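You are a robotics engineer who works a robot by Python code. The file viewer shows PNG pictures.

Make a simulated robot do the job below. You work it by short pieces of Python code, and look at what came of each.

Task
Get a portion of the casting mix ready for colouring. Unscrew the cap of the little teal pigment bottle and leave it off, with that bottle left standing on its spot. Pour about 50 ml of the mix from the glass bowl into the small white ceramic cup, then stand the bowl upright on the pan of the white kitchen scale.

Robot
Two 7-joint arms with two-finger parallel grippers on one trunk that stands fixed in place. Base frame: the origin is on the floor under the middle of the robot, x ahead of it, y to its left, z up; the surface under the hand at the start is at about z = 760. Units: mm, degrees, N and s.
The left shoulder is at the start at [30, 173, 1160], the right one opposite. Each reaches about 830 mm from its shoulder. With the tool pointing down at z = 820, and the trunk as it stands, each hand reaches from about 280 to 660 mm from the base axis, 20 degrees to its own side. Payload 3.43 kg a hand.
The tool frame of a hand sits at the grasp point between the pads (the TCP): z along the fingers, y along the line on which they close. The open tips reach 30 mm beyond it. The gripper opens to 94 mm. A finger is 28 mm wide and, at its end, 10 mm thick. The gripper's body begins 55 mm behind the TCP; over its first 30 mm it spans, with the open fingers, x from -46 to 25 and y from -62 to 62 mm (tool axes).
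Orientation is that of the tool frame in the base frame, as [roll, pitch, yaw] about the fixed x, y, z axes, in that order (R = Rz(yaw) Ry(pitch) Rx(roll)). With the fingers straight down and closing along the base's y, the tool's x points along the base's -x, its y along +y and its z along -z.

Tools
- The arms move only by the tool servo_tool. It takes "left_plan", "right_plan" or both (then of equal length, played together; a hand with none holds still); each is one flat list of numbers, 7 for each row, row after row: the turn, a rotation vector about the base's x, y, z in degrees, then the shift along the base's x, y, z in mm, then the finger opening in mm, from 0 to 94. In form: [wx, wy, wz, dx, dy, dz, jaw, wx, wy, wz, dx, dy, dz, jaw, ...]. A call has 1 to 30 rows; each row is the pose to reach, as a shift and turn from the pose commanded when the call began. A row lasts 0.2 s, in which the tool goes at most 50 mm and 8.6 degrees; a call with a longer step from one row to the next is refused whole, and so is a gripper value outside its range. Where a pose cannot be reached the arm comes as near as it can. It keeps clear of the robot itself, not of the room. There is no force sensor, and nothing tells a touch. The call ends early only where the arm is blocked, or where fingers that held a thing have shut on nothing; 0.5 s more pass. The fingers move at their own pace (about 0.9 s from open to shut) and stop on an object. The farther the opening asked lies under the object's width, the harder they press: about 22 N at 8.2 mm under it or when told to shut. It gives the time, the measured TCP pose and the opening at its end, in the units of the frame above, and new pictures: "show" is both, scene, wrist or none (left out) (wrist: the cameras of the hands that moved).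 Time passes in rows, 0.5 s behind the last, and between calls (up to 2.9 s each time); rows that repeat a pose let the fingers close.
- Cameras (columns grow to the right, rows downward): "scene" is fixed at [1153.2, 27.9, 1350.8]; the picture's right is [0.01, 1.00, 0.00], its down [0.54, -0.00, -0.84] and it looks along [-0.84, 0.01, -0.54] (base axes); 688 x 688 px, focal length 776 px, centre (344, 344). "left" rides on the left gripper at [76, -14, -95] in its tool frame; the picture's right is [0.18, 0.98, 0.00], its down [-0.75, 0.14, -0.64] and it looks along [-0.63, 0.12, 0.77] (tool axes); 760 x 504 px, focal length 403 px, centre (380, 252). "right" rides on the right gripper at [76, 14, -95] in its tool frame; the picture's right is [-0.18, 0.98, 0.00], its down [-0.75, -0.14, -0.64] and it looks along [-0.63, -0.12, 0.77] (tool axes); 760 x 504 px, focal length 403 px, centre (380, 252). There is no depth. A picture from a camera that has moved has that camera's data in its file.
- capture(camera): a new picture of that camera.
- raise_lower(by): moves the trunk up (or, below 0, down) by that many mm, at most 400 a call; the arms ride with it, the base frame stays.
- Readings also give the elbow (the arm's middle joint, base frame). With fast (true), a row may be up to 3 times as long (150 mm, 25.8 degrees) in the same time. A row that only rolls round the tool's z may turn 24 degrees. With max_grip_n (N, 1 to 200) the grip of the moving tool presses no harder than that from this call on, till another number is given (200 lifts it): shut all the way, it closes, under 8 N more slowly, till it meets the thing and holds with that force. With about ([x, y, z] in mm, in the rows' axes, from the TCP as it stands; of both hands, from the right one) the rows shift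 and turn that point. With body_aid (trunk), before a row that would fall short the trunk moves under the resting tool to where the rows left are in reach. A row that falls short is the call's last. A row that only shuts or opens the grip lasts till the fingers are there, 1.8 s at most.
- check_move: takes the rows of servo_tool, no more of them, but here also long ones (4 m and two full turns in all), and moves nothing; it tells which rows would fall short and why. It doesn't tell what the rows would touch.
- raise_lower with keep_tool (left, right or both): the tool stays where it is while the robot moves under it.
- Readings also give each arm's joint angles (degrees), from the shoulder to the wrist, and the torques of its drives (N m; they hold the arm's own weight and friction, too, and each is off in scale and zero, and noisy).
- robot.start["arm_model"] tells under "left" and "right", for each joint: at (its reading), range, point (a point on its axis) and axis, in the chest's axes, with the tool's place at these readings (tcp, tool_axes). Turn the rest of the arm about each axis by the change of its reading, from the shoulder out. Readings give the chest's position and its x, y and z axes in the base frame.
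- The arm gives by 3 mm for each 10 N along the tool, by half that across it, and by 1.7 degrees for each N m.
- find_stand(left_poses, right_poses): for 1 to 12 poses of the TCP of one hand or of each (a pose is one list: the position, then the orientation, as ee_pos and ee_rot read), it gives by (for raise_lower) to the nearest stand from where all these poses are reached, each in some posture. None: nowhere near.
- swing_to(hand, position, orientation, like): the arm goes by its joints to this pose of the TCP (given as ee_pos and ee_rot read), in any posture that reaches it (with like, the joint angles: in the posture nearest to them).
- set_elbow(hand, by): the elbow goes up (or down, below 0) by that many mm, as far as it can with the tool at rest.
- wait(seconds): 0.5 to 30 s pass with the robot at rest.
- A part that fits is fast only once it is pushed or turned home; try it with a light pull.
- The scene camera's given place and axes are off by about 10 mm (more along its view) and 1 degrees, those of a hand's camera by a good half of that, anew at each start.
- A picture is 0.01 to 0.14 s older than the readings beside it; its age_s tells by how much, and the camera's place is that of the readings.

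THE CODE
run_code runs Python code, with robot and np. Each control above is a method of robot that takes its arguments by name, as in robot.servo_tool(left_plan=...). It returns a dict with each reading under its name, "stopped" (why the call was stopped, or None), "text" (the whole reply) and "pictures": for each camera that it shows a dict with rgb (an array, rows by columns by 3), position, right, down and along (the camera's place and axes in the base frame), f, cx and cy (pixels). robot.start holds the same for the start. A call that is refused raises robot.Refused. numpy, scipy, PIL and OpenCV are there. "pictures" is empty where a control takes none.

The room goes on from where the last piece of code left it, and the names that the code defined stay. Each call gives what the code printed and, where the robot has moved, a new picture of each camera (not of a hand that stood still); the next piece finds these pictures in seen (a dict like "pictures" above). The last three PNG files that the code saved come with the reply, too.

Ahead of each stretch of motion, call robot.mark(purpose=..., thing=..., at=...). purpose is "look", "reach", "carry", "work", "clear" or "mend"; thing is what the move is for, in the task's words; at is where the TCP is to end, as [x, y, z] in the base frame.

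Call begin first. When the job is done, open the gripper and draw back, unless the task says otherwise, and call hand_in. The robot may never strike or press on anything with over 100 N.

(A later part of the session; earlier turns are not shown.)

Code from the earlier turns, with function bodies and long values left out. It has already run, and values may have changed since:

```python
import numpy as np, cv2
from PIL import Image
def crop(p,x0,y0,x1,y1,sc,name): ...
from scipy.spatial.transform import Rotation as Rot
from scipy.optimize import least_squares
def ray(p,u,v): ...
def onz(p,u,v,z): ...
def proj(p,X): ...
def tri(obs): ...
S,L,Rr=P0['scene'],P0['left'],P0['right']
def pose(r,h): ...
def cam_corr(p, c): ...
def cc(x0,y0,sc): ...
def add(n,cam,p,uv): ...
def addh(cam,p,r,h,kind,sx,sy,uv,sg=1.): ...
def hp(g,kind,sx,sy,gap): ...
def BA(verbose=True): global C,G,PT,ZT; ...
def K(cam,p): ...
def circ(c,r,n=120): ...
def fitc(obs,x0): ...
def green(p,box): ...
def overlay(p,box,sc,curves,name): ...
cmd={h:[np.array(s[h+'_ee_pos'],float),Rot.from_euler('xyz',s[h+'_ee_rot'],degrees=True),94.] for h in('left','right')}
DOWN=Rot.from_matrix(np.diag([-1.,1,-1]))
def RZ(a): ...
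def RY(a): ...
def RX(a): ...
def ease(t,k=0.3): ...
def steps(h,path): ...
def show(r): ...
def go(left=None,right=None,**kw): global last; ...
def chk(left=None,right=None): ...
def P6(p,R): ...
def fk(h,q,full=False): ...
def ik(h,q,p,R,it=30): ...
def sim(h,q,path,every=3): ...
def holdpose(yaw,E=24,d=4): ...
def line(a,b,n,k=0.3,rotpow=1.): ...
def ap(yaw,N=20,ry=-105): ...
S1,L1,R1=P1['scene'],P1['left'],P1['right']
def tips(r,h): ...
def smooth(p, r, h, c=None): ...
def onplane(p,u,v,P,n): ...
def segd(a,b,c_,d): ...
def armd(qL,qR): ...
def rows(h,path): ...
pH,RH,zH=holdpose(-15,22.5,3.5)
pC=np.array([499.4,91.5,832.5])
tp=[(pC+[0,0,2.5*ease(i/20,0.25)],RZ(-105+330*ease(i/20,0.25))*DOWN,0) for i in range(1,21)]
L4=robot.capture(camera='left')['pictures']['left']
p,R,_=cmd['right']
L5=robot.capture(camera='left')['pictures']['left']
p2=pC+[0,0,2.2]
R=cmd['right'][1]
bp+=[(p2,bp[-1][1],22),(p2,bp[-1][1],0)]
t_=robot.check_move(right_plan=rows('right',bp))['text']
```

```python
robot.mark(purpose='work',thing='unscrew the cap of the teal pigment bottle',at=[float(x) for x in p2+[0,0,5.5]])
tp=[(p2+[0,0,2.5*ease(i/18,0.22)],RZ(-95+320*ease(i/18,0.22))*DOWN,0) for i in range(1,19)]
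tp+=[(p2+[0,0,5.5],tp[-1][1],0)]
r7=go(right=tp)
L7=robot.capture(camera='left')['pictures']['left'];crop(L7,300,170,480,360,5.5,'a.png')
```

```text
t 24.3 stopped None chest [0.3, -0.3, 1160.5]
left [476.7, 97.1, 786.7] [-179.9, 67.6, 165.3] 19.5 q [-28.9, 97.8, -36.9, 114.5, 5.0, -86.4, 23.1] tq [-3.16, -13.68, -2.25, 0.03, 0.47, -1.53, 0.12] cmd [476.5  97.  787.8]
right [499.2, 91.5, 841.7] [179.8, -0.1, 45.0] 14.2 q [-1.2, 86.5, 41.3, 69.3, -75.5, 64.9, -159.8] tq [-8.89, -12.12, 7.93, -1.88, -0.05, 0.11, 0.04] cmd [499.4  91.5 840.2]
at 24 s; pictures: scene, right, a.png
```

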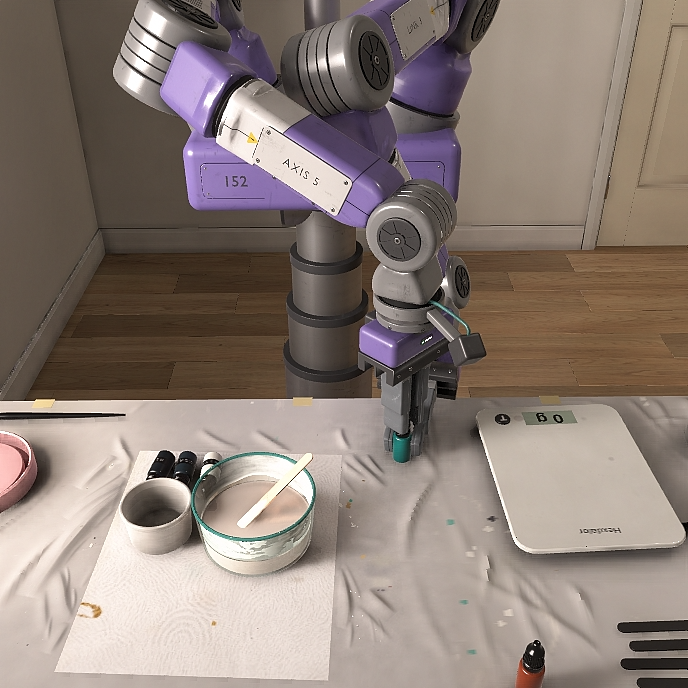

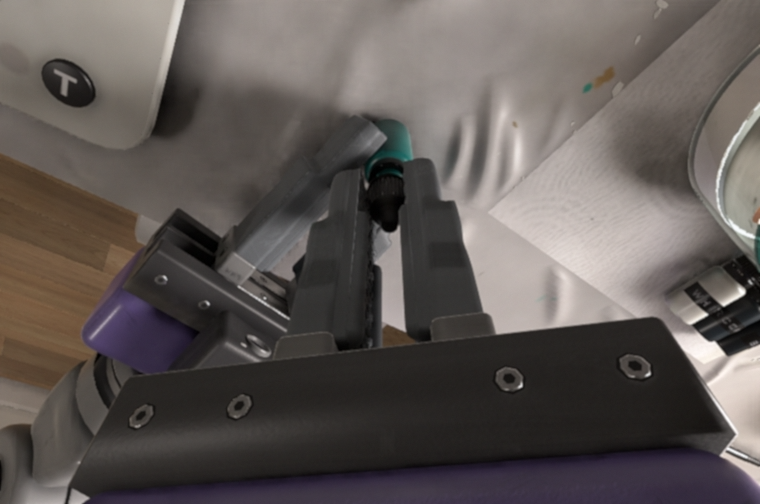

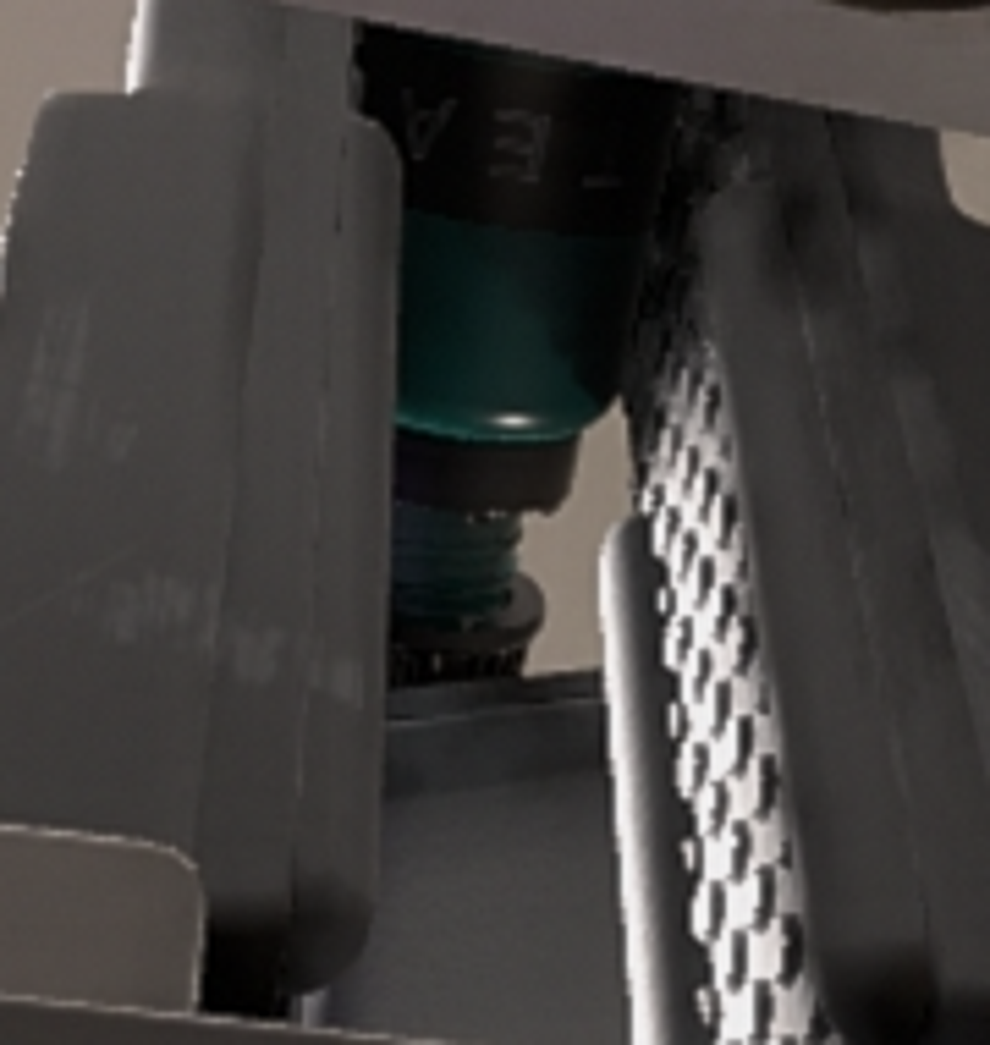

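```python
Sc,Lc,Rc=K('scene',S),K('left',L),K('right',Rr)
ob=green(Sc,(180,440,325,550))+green(Lc,(40,160,140,250))+green(Rc,(490,60,625,185))+green(K('right',R1),(560,222,760,320))[::2]
print(fitc(ob,[610,-60,820,57]))
a=cc(100,420,4.5);b=cc(400,0,4.5);c=cc(0,70,5.5)
ob=[(Sc,*a(*q)) for q in [(91,400),(130,322),(200,280),(290,265),(370,288),(408,340),(375,425),(300,473),(210,487),(130,462)]]+[(Rc,*b(*q)) for q in [(117,610),(150,520),(260,469),(350,495),(398,580),(360,680),(240,737),(150,700)]]+[(Lc,*c(*q)) for q in [(40,527),(140,548),(230,602),(290,660),(230,812),(100,776)]]
print(fitc(ob,[610,-160,808,33]))
print([onz(Lc,q[0]/1.8,q[1]/1.8,779.4) for q in [(640,146),(940,178),(838,474),(612,455)]],PT['stickend'])
def bez(P,t):
    P=[np.array(p,float) for p in P]
    while len(P)>1:P=[a*(1-t)+b*t for a,b in zip(P,P[1:])]
    return P[0]
CAP=np.array([572,62,792.2])
def capplan(park,pyaw,ppitch):
    p0=cmd['right'][0];rp=[];N=30
    for i in range(1,N+1):
        up=24*ease(i/5,0.4);h=ease((i-4)/15,0.35);dn=ease((i-12)/15,0.45)
        p=np.r_[p0[:2]*(1-h)+CAP[:2]*h,(p0[2]+up)*(1-dn)+CAP[2]*dn]
        rp.append((p,RZ(225-140*ease((i-4)/21,0.2))*DOWN,0))
    pl,Rl,_=cmd['left'];lp=[];Rp=RZ(pyaw)*RY(-ppitch)*DOWN;w=(Rp*Rl.inv()).as_rotvec()
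    for i in range(1,N+1):
        bk=ease((i-8)/7,0.45);g=ease((i-12)/15,0.35)
        p=pl-50*bk*zH+bez([[0,0,0],[0,0,90],np.array(park)-(pl-50*zH)],g)
        lp.append((p,Rot.from_rotvec(w*g*g)*Rl,0 if i<5 else 40))
    return lp[:27],rp[:27]
RS=RZ(40)*RY(-5)*RZ(-90)*DOWN;pS=np.array([545-58*np.cos(np.radians(40)),264-58*np.sin(np.radians(40)),843])
qS,e,a_=ik('right',[-25,85,10,35,-30,70,110],pS,RS,100);print(qS,e,a_,fk('right',qS,True)[2][[3,5]])
for park,pyaw,pp in [((380,400,930),0,60),((340,420,950),20,55),((330,400,1000),10,45),((380,440,900),25,67)]:
    lp,rp=capplan(park,pyaw,pp);q=sim('left',r7['left_joint angles'],lp,30);print(armd(q,qS))
    chk(lp+[lp[-1]]*2,rp+[(np.array([560,-60,900]),RZ(-80)*DOWN,0),(pS,RS,0)])
overlay(Sc,(320,440,480,580),6,[circ([*CAP[:2],760.4],8.4,30)],'a.png')
```

```text
(array([617.6, -59.4, 819.7,  57.8]), np.float64(0.8773418188136798))
(array([ 611.1, -156.9,  802.3,   33.1]), np.float64(0.610850528186437))
[array([436.7, 180.2, 779.4]), array([423.8, 343.6, 779.4]), array([640.6, 356.5, 779.4]), array([652.6, 190.7, 779.4])] [571.8  -5.9 830.2]
[-31.   95.3  13.1  38.  -35.6  57.7 102.1] 0.021672266189869407 0.0021437807099641297 [[ 298.4   10.3 1158.3]
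 [ 486.9  215.2 1047.2]]
27 [  -5.    83.1  -77.3  133.5  -31.4 -106.    41.3] 0.1 0.0 elbow [ 352.9  191.9 1187. ] wrist [ 202.4  400.  1032.5]
[179.9 122.2 191.7 122.2]
left (np.float64(43.7), np.float64(2.4))
right (np.float64(298.3), np.float64(165.0))
every row is in reach
27 [-10.2  73.  -76.7 144.3 -28.  -90.2  44.8] 0.0 0.0 elbow [ 342.1  184.9 1248.4] wrist [ 182.2  362.6 1067.6]
[188.  165.6 201.3 166.1]
left (np.float64(48.4), np.float64(5.3))
right (np.float64(298.3), np.float64(165.0))
left hand would fall short: row 22, 23, 24 (row 22: joint 4 at its end (1 is at the shoulder); short by 25.0 mm and 3.0 degrees; another posture of the arm reaches the last pose; with body_aid the robot looks for a place from which the rows are in reach)
27 [-19.5  65.6 -93.6 145.1 -55.9 -83.9  46.5] 0.0 0.0 elbow [ 317.8  161.  1309.4] wrist [ 187.2  374.8 1144.9]
[198.7 196.  214.3 205.8]
left (np.float64(48.7), np.float64(4.8))
right (np.float64(298.3), np.float64(165.0))
left hand would fall short: row 21, 22, 23, 24, 25, 26, 27, 28 (row 21: joint 4 at its end (1 is at the shoulder); short by 32.0 mm and 3.0 degrees; another posture of the arm reaches the last pose; with body_aid the robot looks for a place from which the rows are in reach)
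27 [ -2.9  80.3 -61.7 132.8  -3.7 -92.1  42.7] 0.1 0.0 elbow [ 352.   201.6 1190.3] wrist [208.9 360.2 980.1]
[187.9 131.1 201.2 131.1]
left (np.float64(48.5), np.float64(5.7))
right (np.float64(298.3), np.float64(165.0))
every row is in reach
at 24 s; pictures: scene, a.png
```

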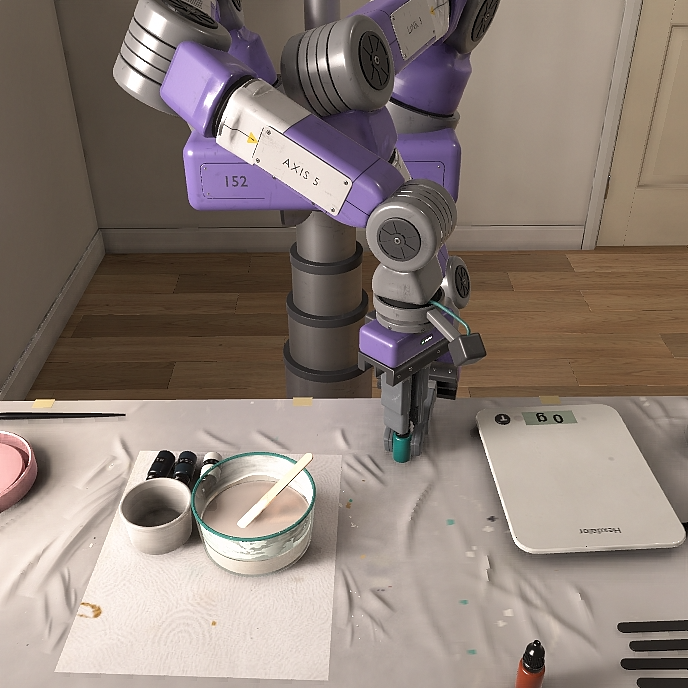

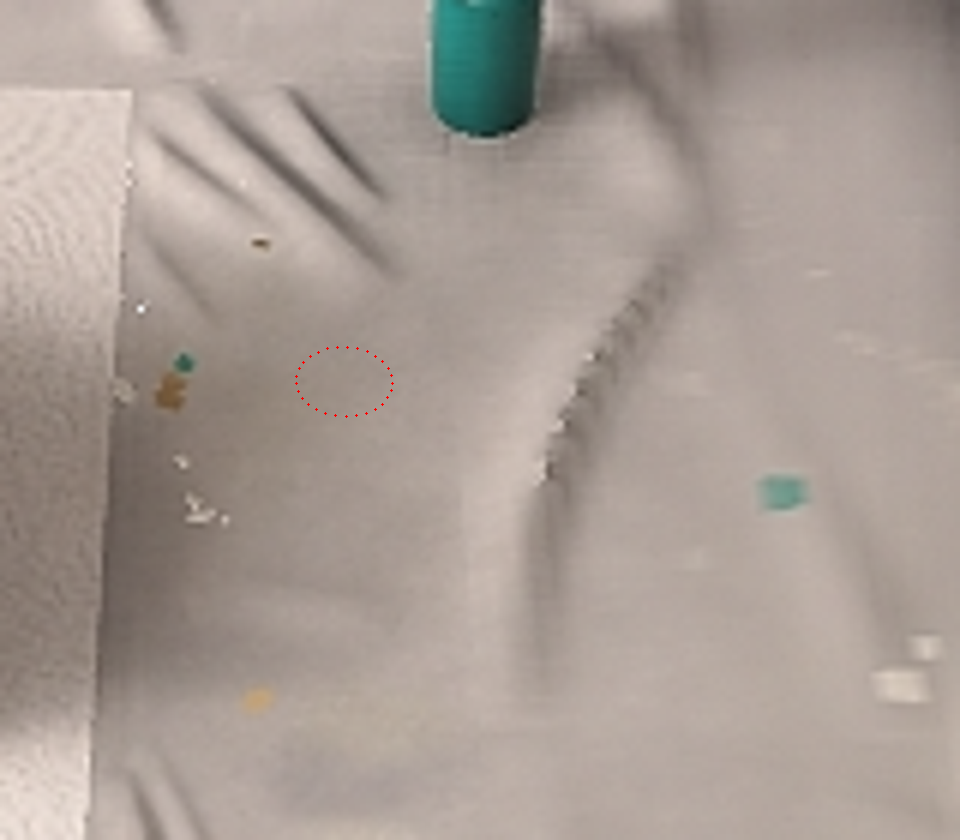

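```python
def handpts(h,gap):
    sy=-1 if h=='left' else 1
    P=[(x,y*(gap/2+11),30) for x in(-14,14) for y in(-1,1)]+[(x,y,z) for x in(-25,25) for y in(-52,52) for z in(-55,-105)]+[(-46,y,-57) for y in(-18,18)]+[(x,sy*y,z) for x,z in((87,-88),(100,-112),(64,-105)) for y in(0,30)]
    return np.array(P,float)
lp,rp=capplan((365,500,925),22,62)
def capplan2(park,pyaw,ppitch):
    _,rp=capplan(park,pyaw,ppitch);rp=[]
    p0=cmd['right'][0]
    for i in range(1,31):
        up=24*ease(i/5,0.4);h=ease((i-4)/16,0.35);dn=ease((i-13)/17,0.45)
        rp.append((np.r_[p0[:2]*(1-h)+CAP[:2]*h,(p0[2]+up)*(1-dn)+CAP[2]*dn],RZ(225-155*ease((i-4)/24,0.2))*DOWN,0))
    pl,Rl,_=cmd['left'];lp=[];Rp=RZ(pyaw)*RY(-ppitch)*DOWN;w=(Rp*Rl.inv()).as_rotvec()
    for i in range(1,31):
        bk=ease((i-8)/7,0.45);g=ease((i-12)/18,0.25)
        lp.append((pl-50*bk*zH+bez([[0,0,0],[0,30,100],np.array(park)-(pl-50*zH)],g),Rot.from_rotvec(w*g*g)*Rl,0 if i<5 else 40))
    return lp,rp
lp,rp=capplan2((365,500,925),22,62)
q=sim('left',r7['left_joint angles'],lp,30);print(armd(q,qS));chk(lp,rp)
for p,R,j in lp[8:22]:
    X=p+R.apply(handpts('left',40));m=X[:,0]>380;k=(X[:,0]>418)&(X[:,1]>172)
    print(p,'min z over table',X[m,2].min().round(),'over scale',X[k,2].min().round() if k.any() else None)
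for p,R,j in rp[::3]:print(p)
```

```text
30 [  2.5  78.5 -74.7 127.9 -20.8 -91.8  49.4] 0.0 0.0 elbow [ 346.2  238.9 1195.2] wrist [ 197.1  432.2 1021.2]
[216.2 161.6 236.4 161.6]
left (np.float64(45.0), np.float64(4.5))
right (np.float64(8.0), np.float64(8.1))
every row is in reach
[474.7  97.5 788.6] min z over table 764.0 over scale None
[469.2  98.9 791. ] min z over table 767.0 over scale None
[460.  101.4 794.9] min z over table 770.0 over scale None
[448.4 104.5 799.8] min z over table 775.0 over scale None
[439.2 107.5 805.4] min z over table 781.0 over scale None
[433.7 110.8 812.7] min z over table 788.0 over scale None
[431.5 115.2 821.3] min z over table 797.0 over scale None
[430.7 122.6 831.9] min z over table 807.0 over scale None
[429.1 134.9 844.3] min z over table 820.0 over scale None
[426.7 151.1 856.2] min z over table 832.0 over scale 832.0
[423.6 171.  867.2] min z over table 842.0 over scale 842.0
[419.8 194.5 877.3] min z over table 852.0 over scale 852.0
[415.2 221.7 886.5] min z over table 861.0 over scale 861.0
[409.8 252.5 894.8] min z over table 869.0 over scale 869.0
[499.4  91.5 842.2]
[499.4  91.5 862.2]
[505.   89.2 864.2]
[521.7  82.4 864.2]
[542.7  73.9 864.2]
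[562.   66.1 859.7]
[571.4  62.3 846.1]
[572.   62.  824.3]
[572.   62.  804.8]
[572.   62.  794.2]
at 24 s; pictures: scene
```

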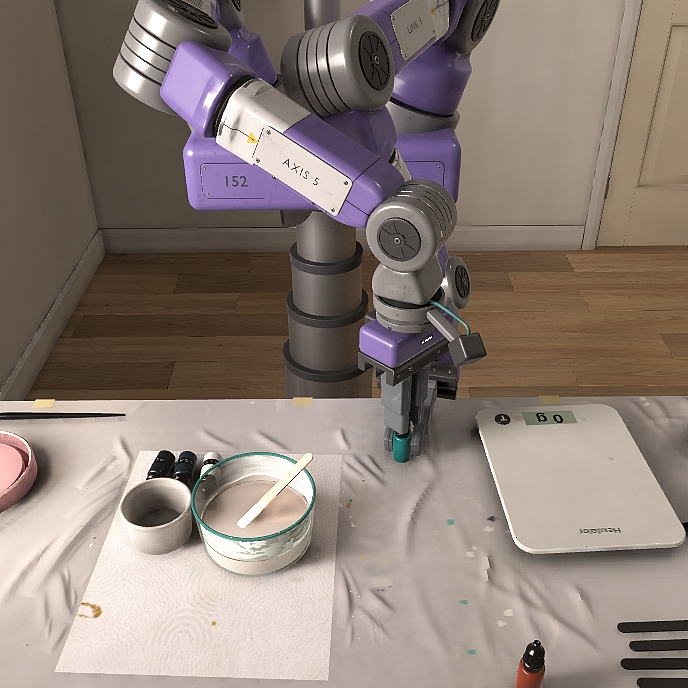

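```python
robot.mark(purpose='carry',thing='cap of the teal pigment bottle',at=[float(x) for x in CAP])
r8=go(lp,rp)
```

```text
t 30.7 stopped None chest [0.2, -0.6, 1160.7]
left [364.9, 499.7, 925.2] [-179.7, 62.1, -157.8] 40.2 q [2.7, 78.9, -74.9, 127.7, -20.7, -92.1, 49.9] tq [-3.41, -12.19, -4.95, -0.04, 0.8, -0.92, 0.12] cmd [365. 500. 925.]
right [571.9, 60.6, 792.4] [-180.0, 0.1, -109.7] 14.2 q [-7.8, 98.1, 30.9, 35.0, -58.9, 64.4, -30.7] tq [-8.93, -12.51, 3.89, -3.87, -0.15, 0.06, 0.0] cmd [572.   62.  792.2]
at 31 s; pictures: scene, right, left
```

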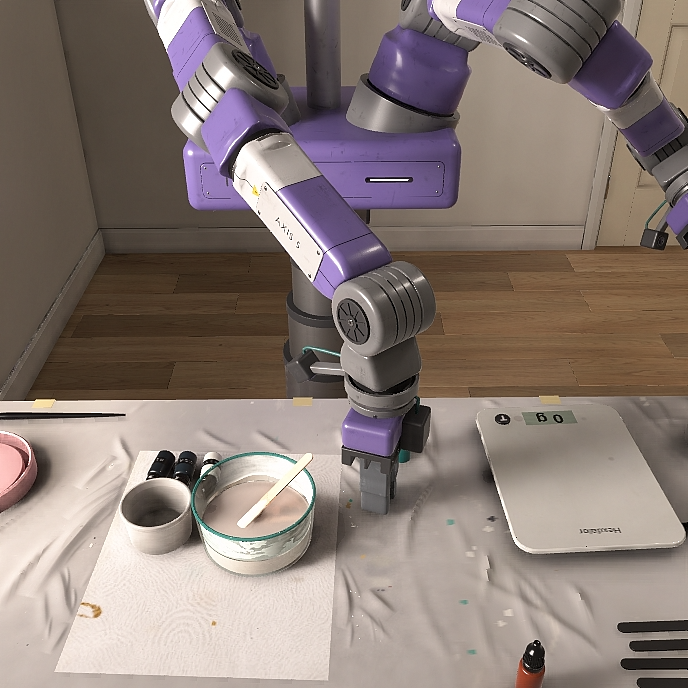

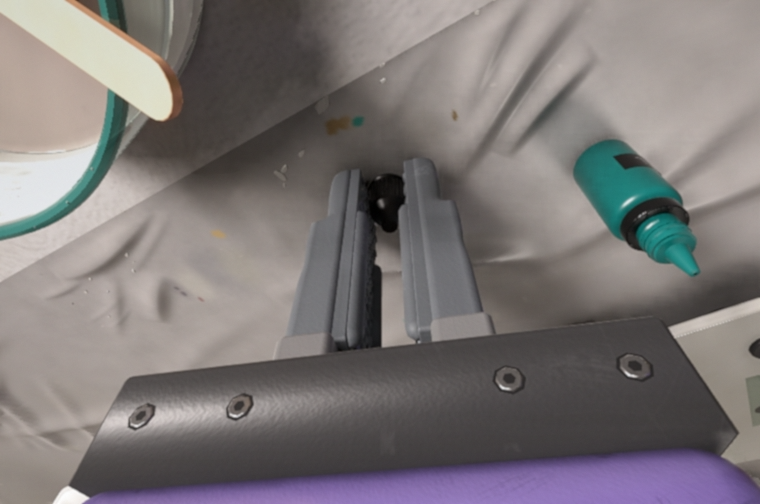

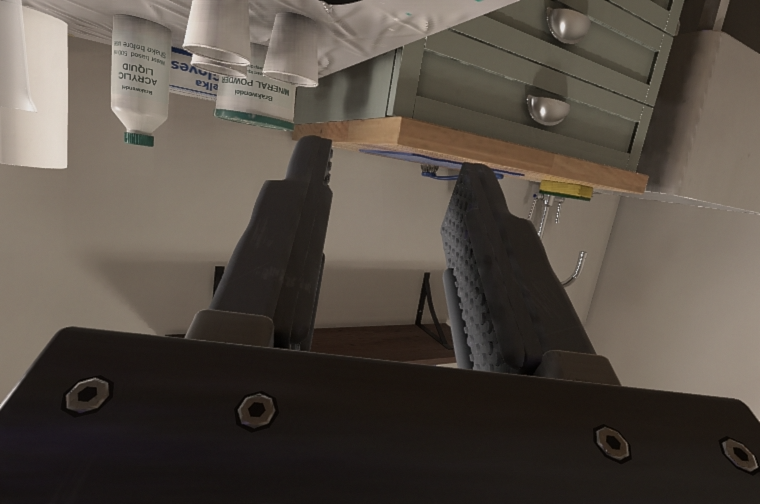

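```python
P8=dict(seen);S8,L8,R8=P8['scene'],P8['left'],P8['right']
overlay(K('scene',S8),(330,400,450,530),8,[circ([*CAP[:2],760.4],8.4,30),circ([500,91.4,760.4],10,30)],'a.png')
```

```text
at 31 s; pictures: a.png
```

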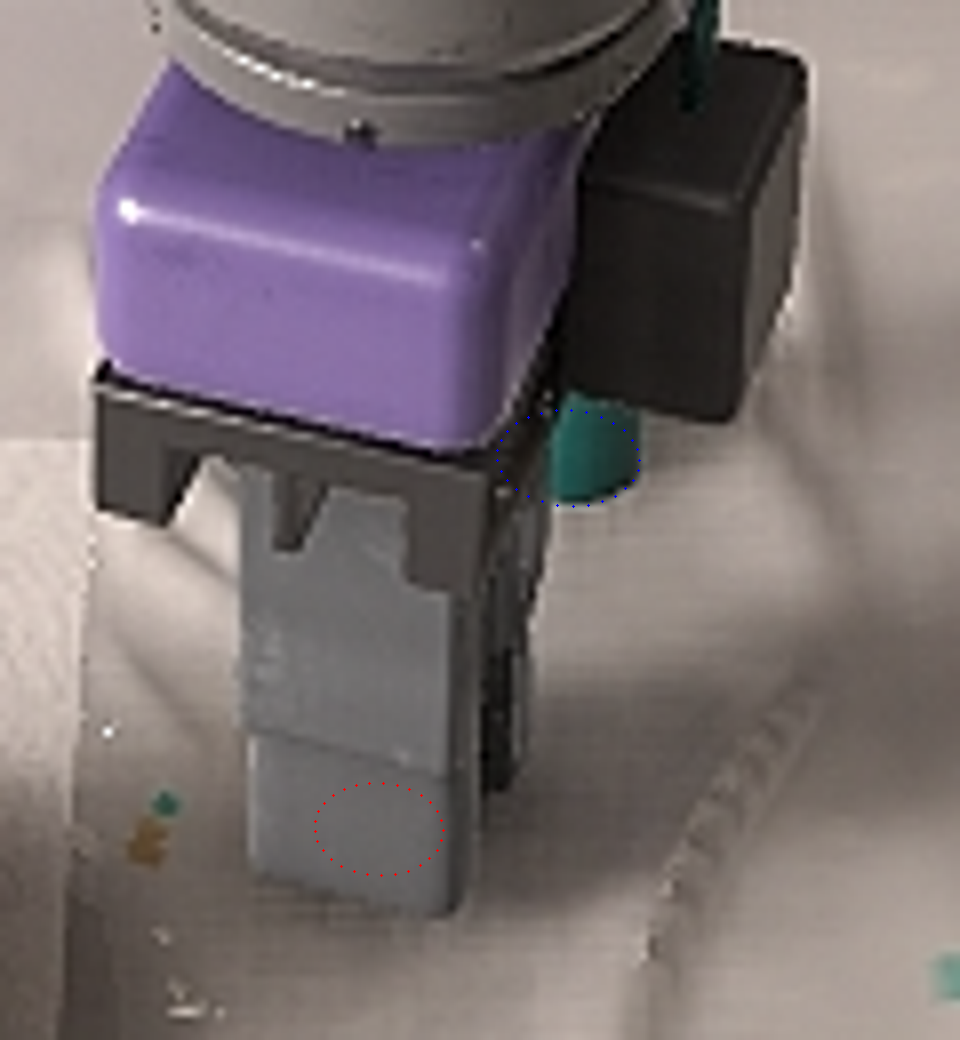

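```python
r8=dict(r8);smooth(R8,r8,'right',cmd['right'][0])
k=K('right',R8)
print(proj(k,PT['T_ts']),proj(k,PT['T_or']))
add('T_ts','right',R8,(358.3,121.5));add('T_or','right',R8,(219,235));BA(False)
print(PT['T_ts'],PT['T_or'],PT['tip'],PT['tare'])
k=K('right',R8);Sc=K('scene',S)
print('stick end',tri([(k,178,110),(Sc,180+922/7,440+98/7),(K('right',Rr),410+1200/5.5,50+160/5.5)]))
BW=np.array([617.6,-59.4]);ZR=819.7
def grip(al,tilt=5,depth=27,back=0):
    R=RZ(al-180)*RY(-tilt)*RZ(-90)*DOWN;z=R.as_matrix()[:,2]
    rim=np.array([*(BW+57.0*np.array([np.cos(np.radians(al)),np.sin(np.radians(al))])),ZR+1])
    return rim+z*(depth-30-back),R
AL=192
pG,RG=grip(AL);pG0,_=grip(AL,back=52);print(pG,pG0,RG.as_matrix())
p0,R0,_=cmd['right'];path=[(p0,R0,24)];N=26
for i in range(1,N+1):
    up=ease(i/9,0.4);h=ease((i-6)/18,0.35);tn=ease((i-3)/23,0.2);dn=ease((i-17)/9,0.45)
    p=np.r_[bez([p0[:2],[535,10],pG0[:2]],h),(p0[2]+95*up)*(1-dn)+pG0[2]*dn]
    path.append((p,RZ(AL-180)*RY(-5*h)*RZ(58-148*tn)*DOWN,24 if i<6 else 28))
chk(right=path+[(pG,RG,28)]);print([p.round() for p,_,_ in path[::2]])
```

```text
right [array([571.9,  60.6, 792.4]), array([572.2,  62.5, 794. ]), array([572. ,  62. , 792.2])]
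[361.5 126.9] [220.4 239.3]
{'scene': array([-1.17,  4.85, -3.43, -0.68, -0.29,  0.07]), 'left': array([-2.84,  1.2 , 10.39,  0.01, -0.26,  0.13]), 'right': array([-2.52, -2.28, -3.7 , -0.5 , -0.35, -0.04])} ZT 759.8177809173526 0.5543183085820172 G [ 24.11  21.48  39.13 -64.08  13.66   0.79  29.5 ]
[('tip(1, 1)', 'right', array([-0.9, -1.9])), ('tip(-1, 1)', 'right', array([-1.7, -5.2])), ('tip(1, -1)', 'right', array([-1.3, -3.5])), ('tip(-1, -1)', 'right', array([-0.2, -4.2])), ('tip(-1, 1)', 'left', array([0.3, 3.3])), ('tip(1, 1)', 'left', array([-1.8,  2.6])), ('tip(1, 1)', 'right', array([1.4, 1.4])), ('tip(1, -1)', 'left', array([-1.3, -1. ]))]
[567.   32.6 759.1] [642.8  44.3 758.7] [499.7  90.6 822. ] [456.5 210.6 778.9]
stick end (array([572.2,  -5.6, 829.4]), [0.9, 0.1, 0.9])
[561.6 -71.3 823.7] [557.2 -72.2 875.5] [[-0.2  1.   0.1]
 [ 1.   0.2  0. ]
 [-0.   0.1 -1. ]]
right (np.float64(52.0), np.float64(8.1))
every row is in reach
[array([572.,  62., 792.]), array([572.,  62., 802.]), array([572.,  62., 831.]), array([572.,  62., 865.]), array([570.,  59., 885.]), array([565.,  50., 887.]), array([557.,  35., 887.]), array([551.,  14., 887.]), array([549.,  -9., 887.]), array([550., -34., 887.]), array([553., -55., 885.]), array([556., -68., 880.]), array([557., -72., 877.]), array([557., -72., 875.])]
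at 31 s; pictures: scene
```

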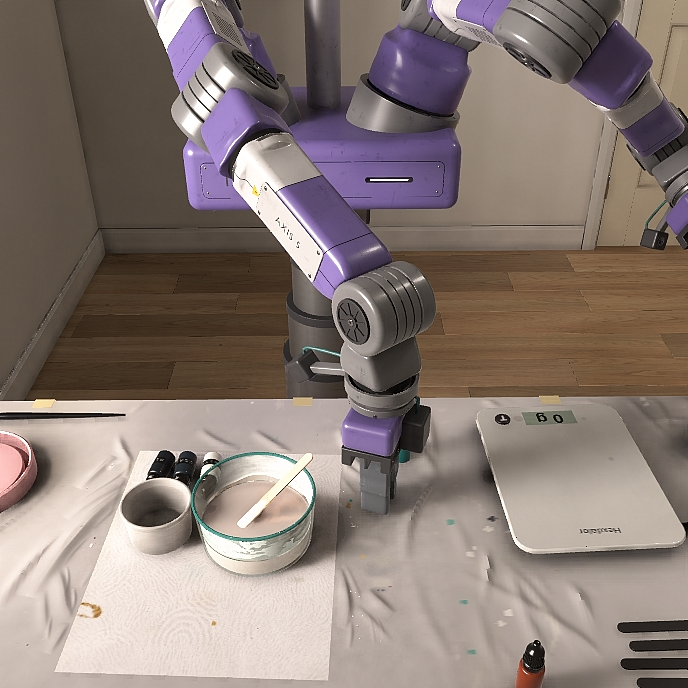

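```python
robot.mark(purpose='reach',thing='glass bowl',at=[float(x) for x in pG])
path=[(p0-[0,0,0.8],R0,0),(p0-[0,0,0.8],R0,24)]+path[1:]
r9=go(right=path)
```

```text
t 36.7 stopped None chest [0.3, -0.3, 1160.8]
left [365.1, 499.9, 923.8] [-179.7, 62.0, -157.8] 40.2 q [2.7, 78.9, -74.8, 127.7, -20.7, -92.0, 49.8] tq [-3.2, -12.5, -5.12, 0.38, 0.68, -1.03, 0.17] cmd [365. 500. 925.]
right [556.6, -72.4, 876.3] [174.9, 0.2, 101.9] 27.8 q [-4.6, 64.3, 4.3, 78.8, -37.9, 40.3, 113.5] tq [-8.01, -11.95, 3.79, -6.15, -0.07, -0.15, 0.0] cmd [557.2 -72.2 875.5]
at 37 s; pictures: scene, right
```

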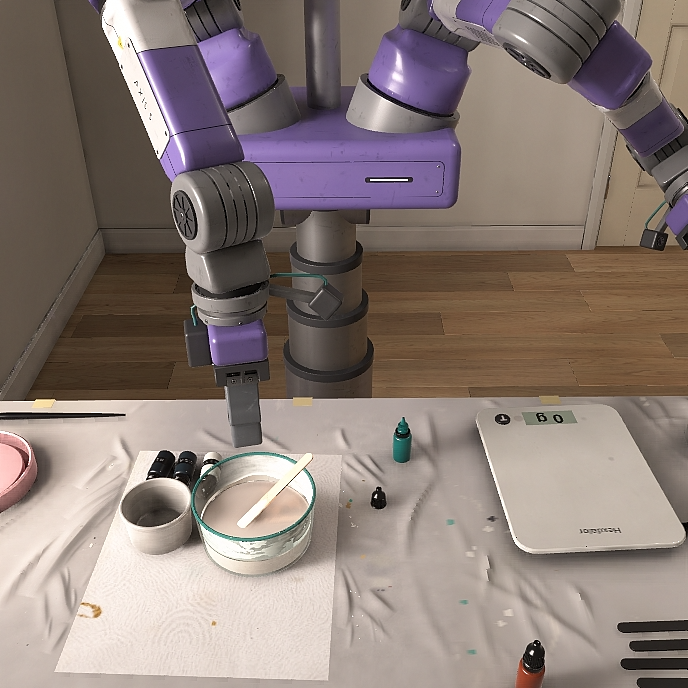

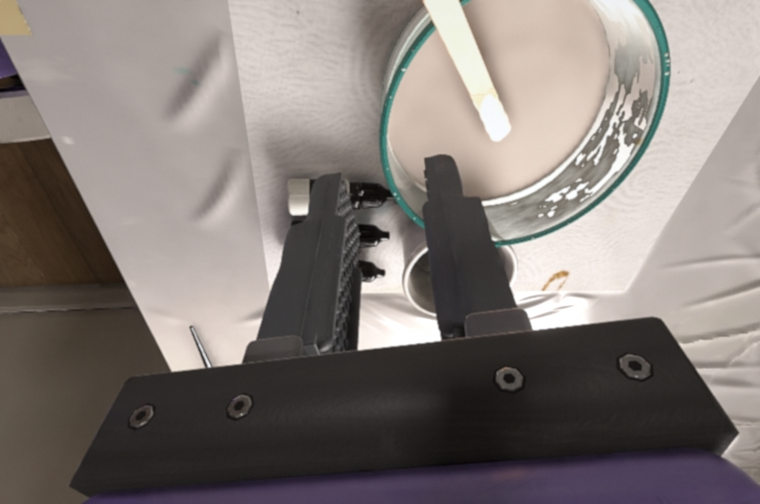

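```python
S9,R9=seen['scene'],seen['right'];r9=dict(r9);smooth(R9,r9,'right',cmd['right'][0])
k=K('right',R9);Sc=K('scene',S9)
print(fitc(green(k,(370,0,690,255))[::3],[610,-60,820,57]))
x,_=fitc(green(k,(370,0,690,255))[::5]+green(Sc,(180,440,325,550))+green(K('right',R8),(0,100,140,245))[::12],[610,-60,820,57]);print(x,_)
print('stick low',tri([(k,500,139),(Sc,180+420/7,440+605/7),(K('right',Rr),410+660/5.5,50+425/5.5)]))
cs=[circ(x[:3],x[3]),circ([*x[:2],785],53),np.array([pG+RG.apply([a,0,z]) for a in(-14,0,14) for z in(3,30)])]
overlay(k,(360,0,700,330),3.2,cs,'a.png');overlay(K('left',L1),(20,50,310,220),4,[circ(x[:3],x[3]+1.5),circ([*x[:2],785],56),circ([*x[:2],763],53),circ([610.8,-157,802.3],34.5),circ([610.8,-157,762],31)],'b.png')
```

```text
right [array([556.6, -72.4, 876.3]), array([557.9, -71.9, 876.9]), array([557.2, -72.2, 875.5])]
(array([544.1,   7.7, 973. ,   0. ]), np.float64(4.133818426886137e-10))
[616.7 -60.4 818.6  57.6] 0.915843466600161
stick low (array([624.3, -76.2, 783.3]), [1.8, 1.3, 1.2])
at 37 s; pictures: a.png, b.png
```

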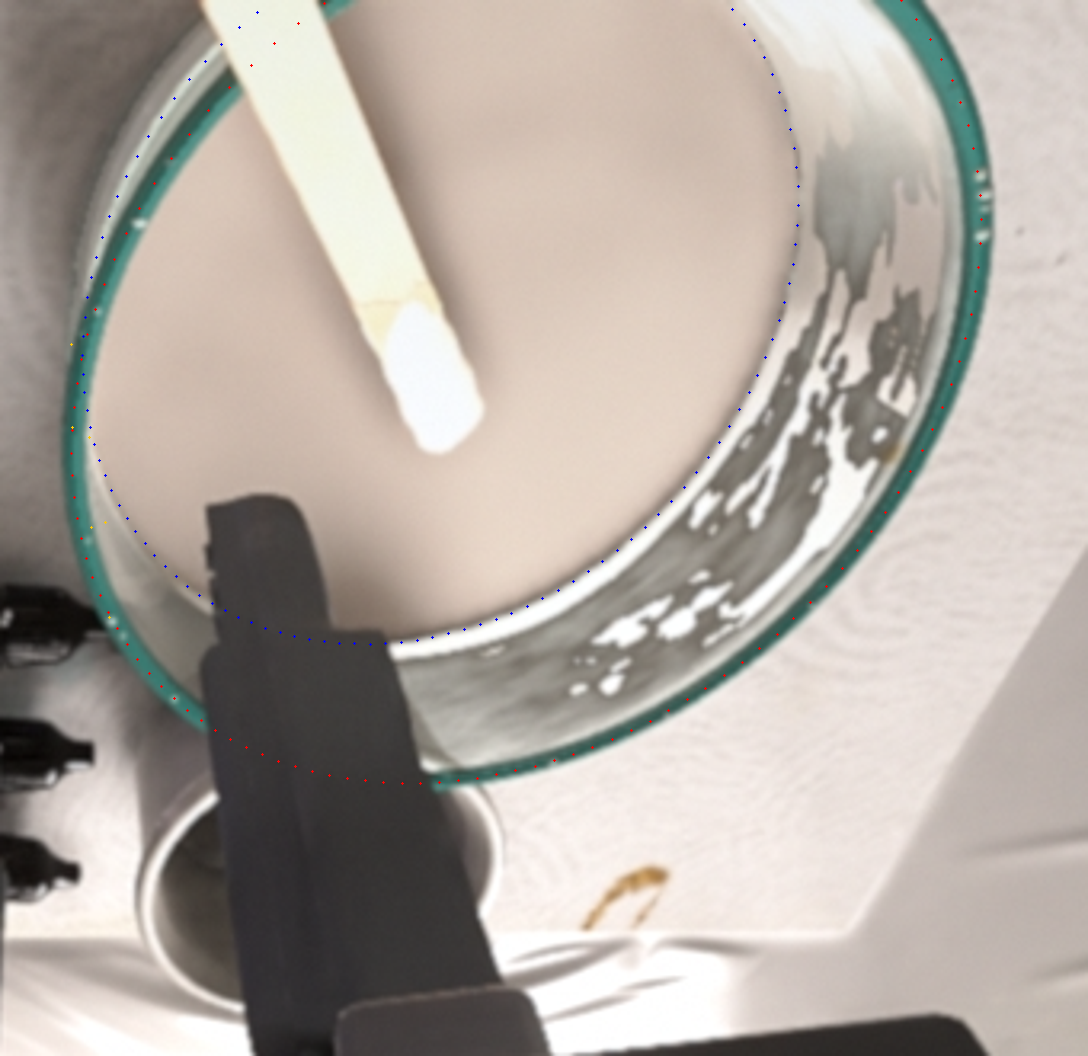

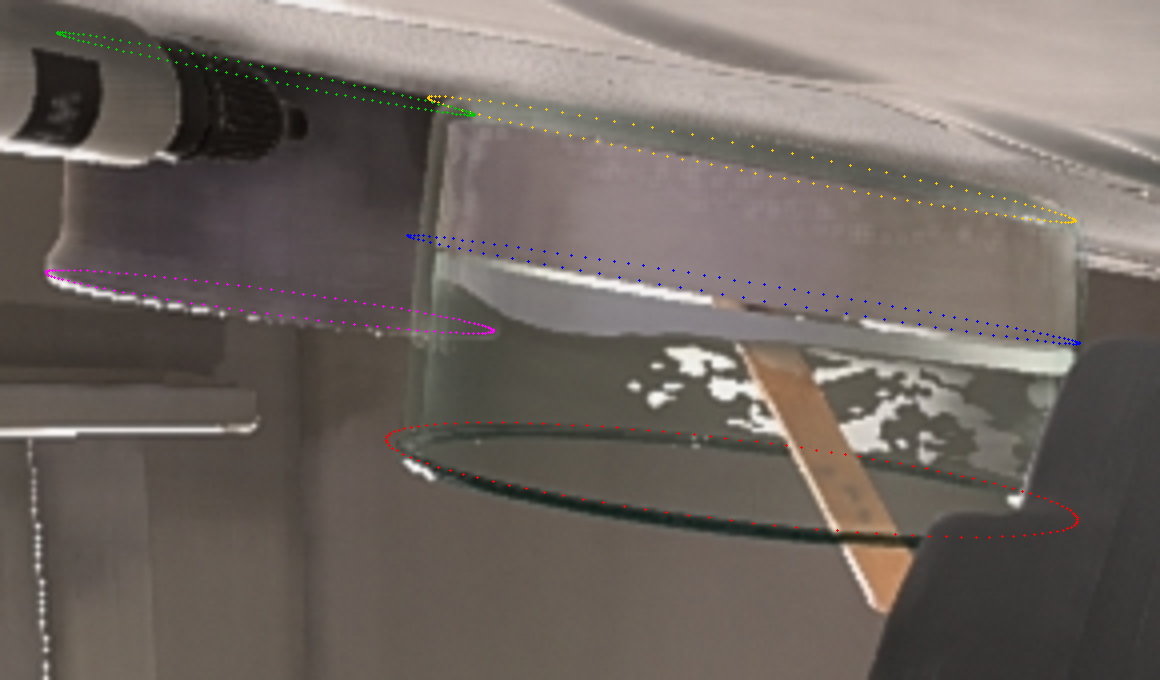

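```python
BW=np.array([617.,-60.]);ZR=819.1
robot.mark(purpose='reach',thing='glass bowl',at=[float(x) for x in pG])
pG=pG-[0,0,1.5]
r10=go(right=line(cmd['right'],(pG,RG,18),8)+[(pG,RG,18),(pG,RG,0)])
```

```text
t 39.3 stopped None chest [0.3, -0.3, 1160.2]
left [365.0, 500.0, 923.8] [-179.6, 62.0, -157.8] 40.2 q [2.7, 78.8, -74.9, 127.7, -20.8, -92.0, 49.9] tq [-3.44, -12.5, -5.05, 0.3, 0.66, -1.08, 0.17] cmd [365. 500. 925.]
right [561.2, -71.0, 822.7] [174.9, 0.1, 101.8] 6.3 q [-2.7, 72.0, 4.1, 73.5, -40.2, 37.8, 114.0] tq [-8.86, -11.97, 3.9, -5.25, -0.08, 0.04, -0.04] cmd [561.6 -71.3 822.2]
at 39 s; pictures: scene, right
```

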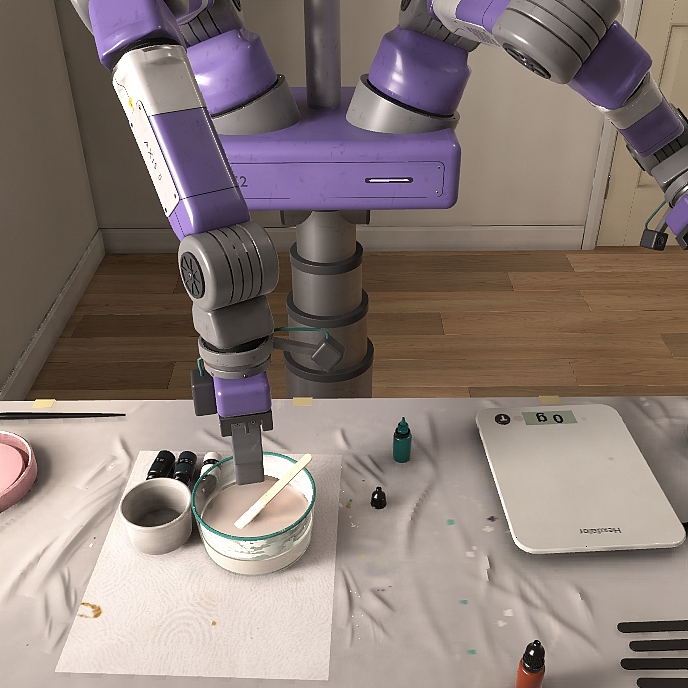

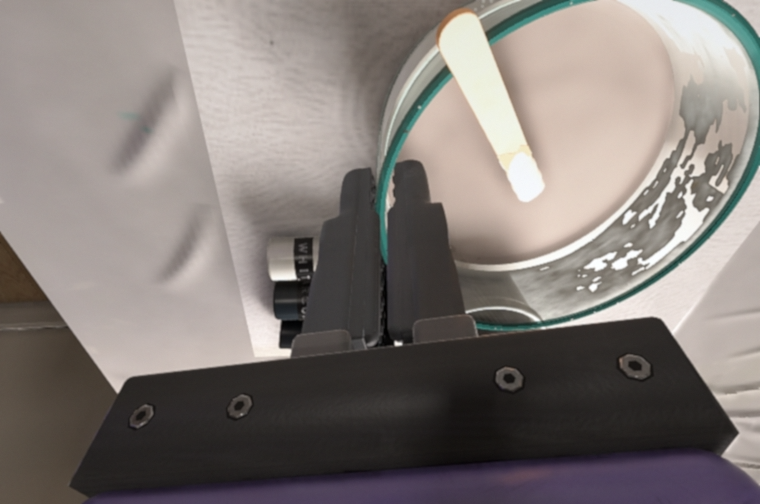

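```python
S10,R10=seen['scene'],seen['right'];r10=dict(r10);smooth(R10,r10,'right',cmd['right'][0])
def gpix(p,box,mask=None):
    im=np.asarray(p['rgb']).astype(int);m=(im[...,1]-im[...,0]>28)
    v,u=np.nonzero(m);k=(u>=box[0])&(u<box[2])&(v>=box[1])&(v<box[3]);return np.stack([u[k]+.5,v[k]+.5],1)
def rays(p,uv):
    d=np.array(p['along'])+np.outer((uv[:,0]-p['cx'])/p['f'],p['right'])+np.outer((uv[:,1]-p['cy'])/p['f'],p['down'])
    return d/np.linalg.norm(d,axis=1)[:,None]
def ring(c,n,r,N=360):
    n=n/np.linalg.norm(n);a=np.cross([0,1,0],n);a/=np.linalg.norm(a);b=np.cross(n,a);t=np.linspace(0,2*np.pi,N,endpoint=False)
    return c+r*(np.outer(np.cos(t),a)+np.outer(np.sin(t),b))
from scipy.spatial import cKDTree
def fitrim(views,c0,n0,r=57.6):
    V=[]
    for p,uv in views:
        d,_=cKDTree(proj(p,ring(np.array(c0),np.array(n0),r))).query(uv);uv=uv[d<25*p['f']/np.linalg.norm(p['position']-c0)]
        V.append((p,uv[::max(1,len(uv)//500)]))
    def res(x):
        n=np.array([x[3],x[4],1]);out=[]
        for p,uv in V:
            q=proj(p,ring(x[:3],n,r,720));_,i=cKDTree(q).query(uv);t=q[(i+1)%720]-q[i-1];t/=np.linalg.norm(t,axis=1)[:,None]
            e=uv-q[i];out.append((e[:,0]*t[:,1]-e[:,1]*t[:,0])*np.linalg.norm(p['position']-c0)/p['f'])
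        return np.concatenate(out)
    o=least_squares(res,np.r_[c0,n0[0]/n0[2],n0[1]/n0[2]],loss='soft_l1',x_scale=[1,1,1,.02,.02]);n=np.r_[o.x[3:],1];n/=np.linalg.norm(n)
    print('rim c',o.x[:3],'tilt',round(np.degrees(np.arccos(n[2])),2),'toward',round(np.degrees(np.arctan2(n[1],n[0])),1),'rms',round(o.fun.std(),2))
    return o.x[:3],n
c0=np.array([*BW,ZR]);n0=np.array([0,0,1.])
ks,kr=K('scene',S10),K('right',R10);FULL=(0,0,760,688)
fitrim([(K('scene',S9),gpix(S9,(180,440,325,550)))],c0,n0);fitrim([(K('right',R9),gpix(R9,FULL))],c0,n0)
fitrim([(ks,gpix(S10,(180,440,325,550)))],c0,n0);fitrim([(kr,gpix(R10,FULL))],c0,n0)
cB,nB=fitrim([(ks,gpix(S10,(180,440,325,550))),(kr,gpix(R10,FULL))],c0,n0)
zz=np.linspace(764,820.6,400);rr=np.interp(zz,[764,767,820.6],[49.5,52,55.6])
def Vb(th):
    d=rr[-1]-(820.6-zz)/np.tan(np.radians(th));d=np.clip(d/rr,-1,1)
    return np.mean(rr**2*(np.arccos(d)-d*np.sqrt(1-d*d)))*(zz[-1]-zz[0])/1000
print('V0',np.sum(np.pi*rr[zz<785.2]**2)*(zz[1]-zz[0])/1000,[(t,round(Vb(t))) for t in range(28,52,2)])
```

```text
right [array([561.2, -71. , 822.7]), array([562.6, -71.6, 823.8]), array([561.6, -71.3, 822.2])]
rim c [619.6 -59.7 821.6] tilt 0.06 toward 94.9 rms 0.82
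rim c [617.2 -61.  817.8] tilt 0.3 toward -104.7 rms 0.87
rim c [619.5 -59.7 822.1] tilt 0.1 toward 131.5 rms 0.82
rim c [616.4 -60.5 818.3] tilt 0.47 toward 79.1 rms 1.15
rim c [616.1 -60.3 818.7] tilt 0.49 toward 33.1 rms 0.98
V0 183.15877502582796 [(28, 240), (30, 218), (32, 199), (34, 180), (36, 164), (38, 148), (40, 134), (42, 122), (44, 110), (46, 99), (48, 90), (50, 81)]
at 39 s; pictures: none, as the robot has not moved
```

```python
def side(ps,box,sc,name):
    ims=[np.array(Image.fromarray(np.asarray(p['rgb']).astype(np.uint8)).crop(box).resize((int((box[2]-box[0])*sc),int((box[3]-box[1])*sc)),Image.BICUBIC)) for p in ps]
    Image.fromarray(np.concatenate(ims,1)).save(name)
side([S,S9,S10],(185,440,325,580),4,'a.png')
```

```text
at 39 s; pictures: a.png
```

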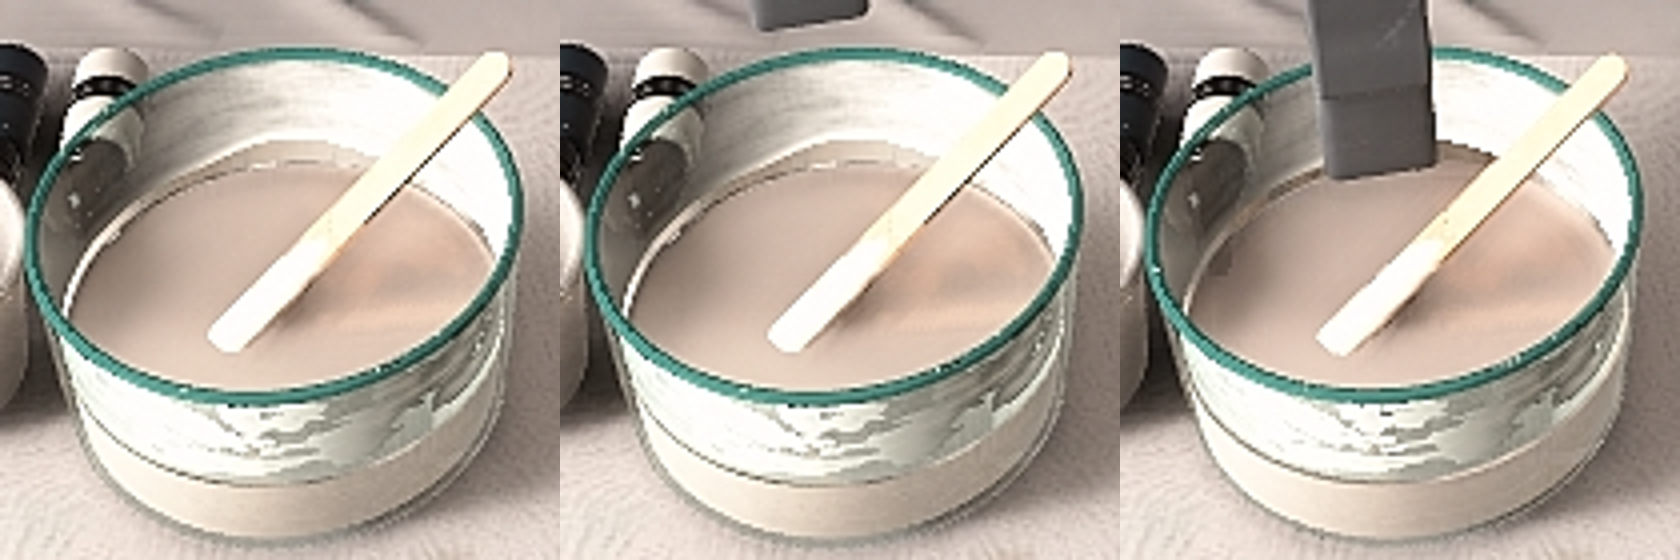

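```python
robot.mark(purpose='carry',thing='glass bowl, to the white ceramic cup',at=[550.,-135.,880.])
r11=go(right=line(cmd['right'],(pG+[0,0,32],RG,0),8,0.45))
S11,R11=seen['scene'],seen['right']
```

```text
t 41.4 stopped None chest [0.7, -0.2, 1160.2]
left [365.4, 500.0, 923.6] [-179.7, 62.0, -157.8] 40.2 q [2.7, 78.8, -74.9, 127.7, -20.8, -92.0, 49.9] tq [-3.1, -12.73, -5.25, -0.13, 0.65, -0.96, 0.18] cmd [365. 500. 925.]
right [561.7, -71.9, 854.8] [174.8, -0.2, 101.9] 6.3 q [-3.4, 67.5, 4.8, 76.3, -38.9, 39.6, 113.4] tq [-10.02, -14.06, 5.23, -7.67, -0.14, -0.35, -0.05] cmd [561.6 -71.3 854.2]
at 41 s; pictures: scene, right
```

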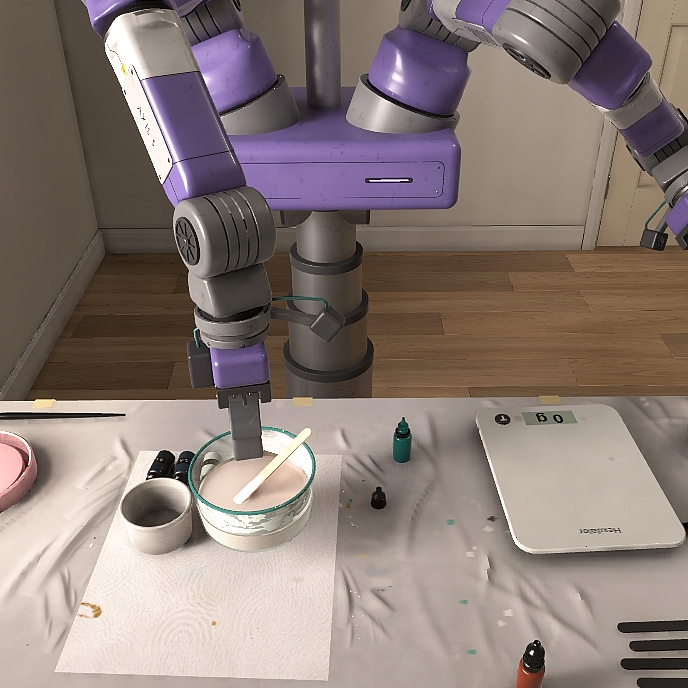

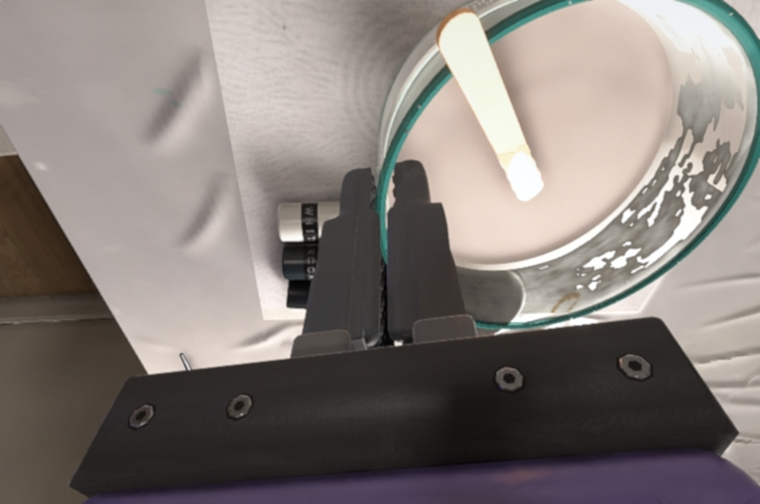

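```python
S11,R11=seen['scene'],seen['right'];r11=dict(r11);smooth(R11,r11,'right')
ks,kr=K('scene',S11),K('right',R11);c1=c0+[0,0,28]
fitrim([(ks,gpix(S11,(150,380,340,560)))],c1,n0);fitrim([(kr,gpix(R11,FULL))],c1,n0)
cB,nB=fitrim([(ks,gpix(S11,(150,380,340,560))),(kr,gpix(R11,FULL))],c1,n0)
crop(S11,170,410,330,570,6,'a.png');crop(R11,400,0,620,250,4,'b.png')
```

```text
right [array([561.7, -71.9, 854.8]), array([563. , -71.8, 855.7])]
rim c [618.2 -59.2 853.4] tilt 0.47 toward -13.7 rms 0.82
rim c [616.6 -61.  850. ] tilt 0.44 toward 40.2 rms 1.14
rim c [615.9 -60.3 851.2] tilt 1.01 toward 3.5 rms 1.09
at 41 s; pictures: a.png, b.png
```

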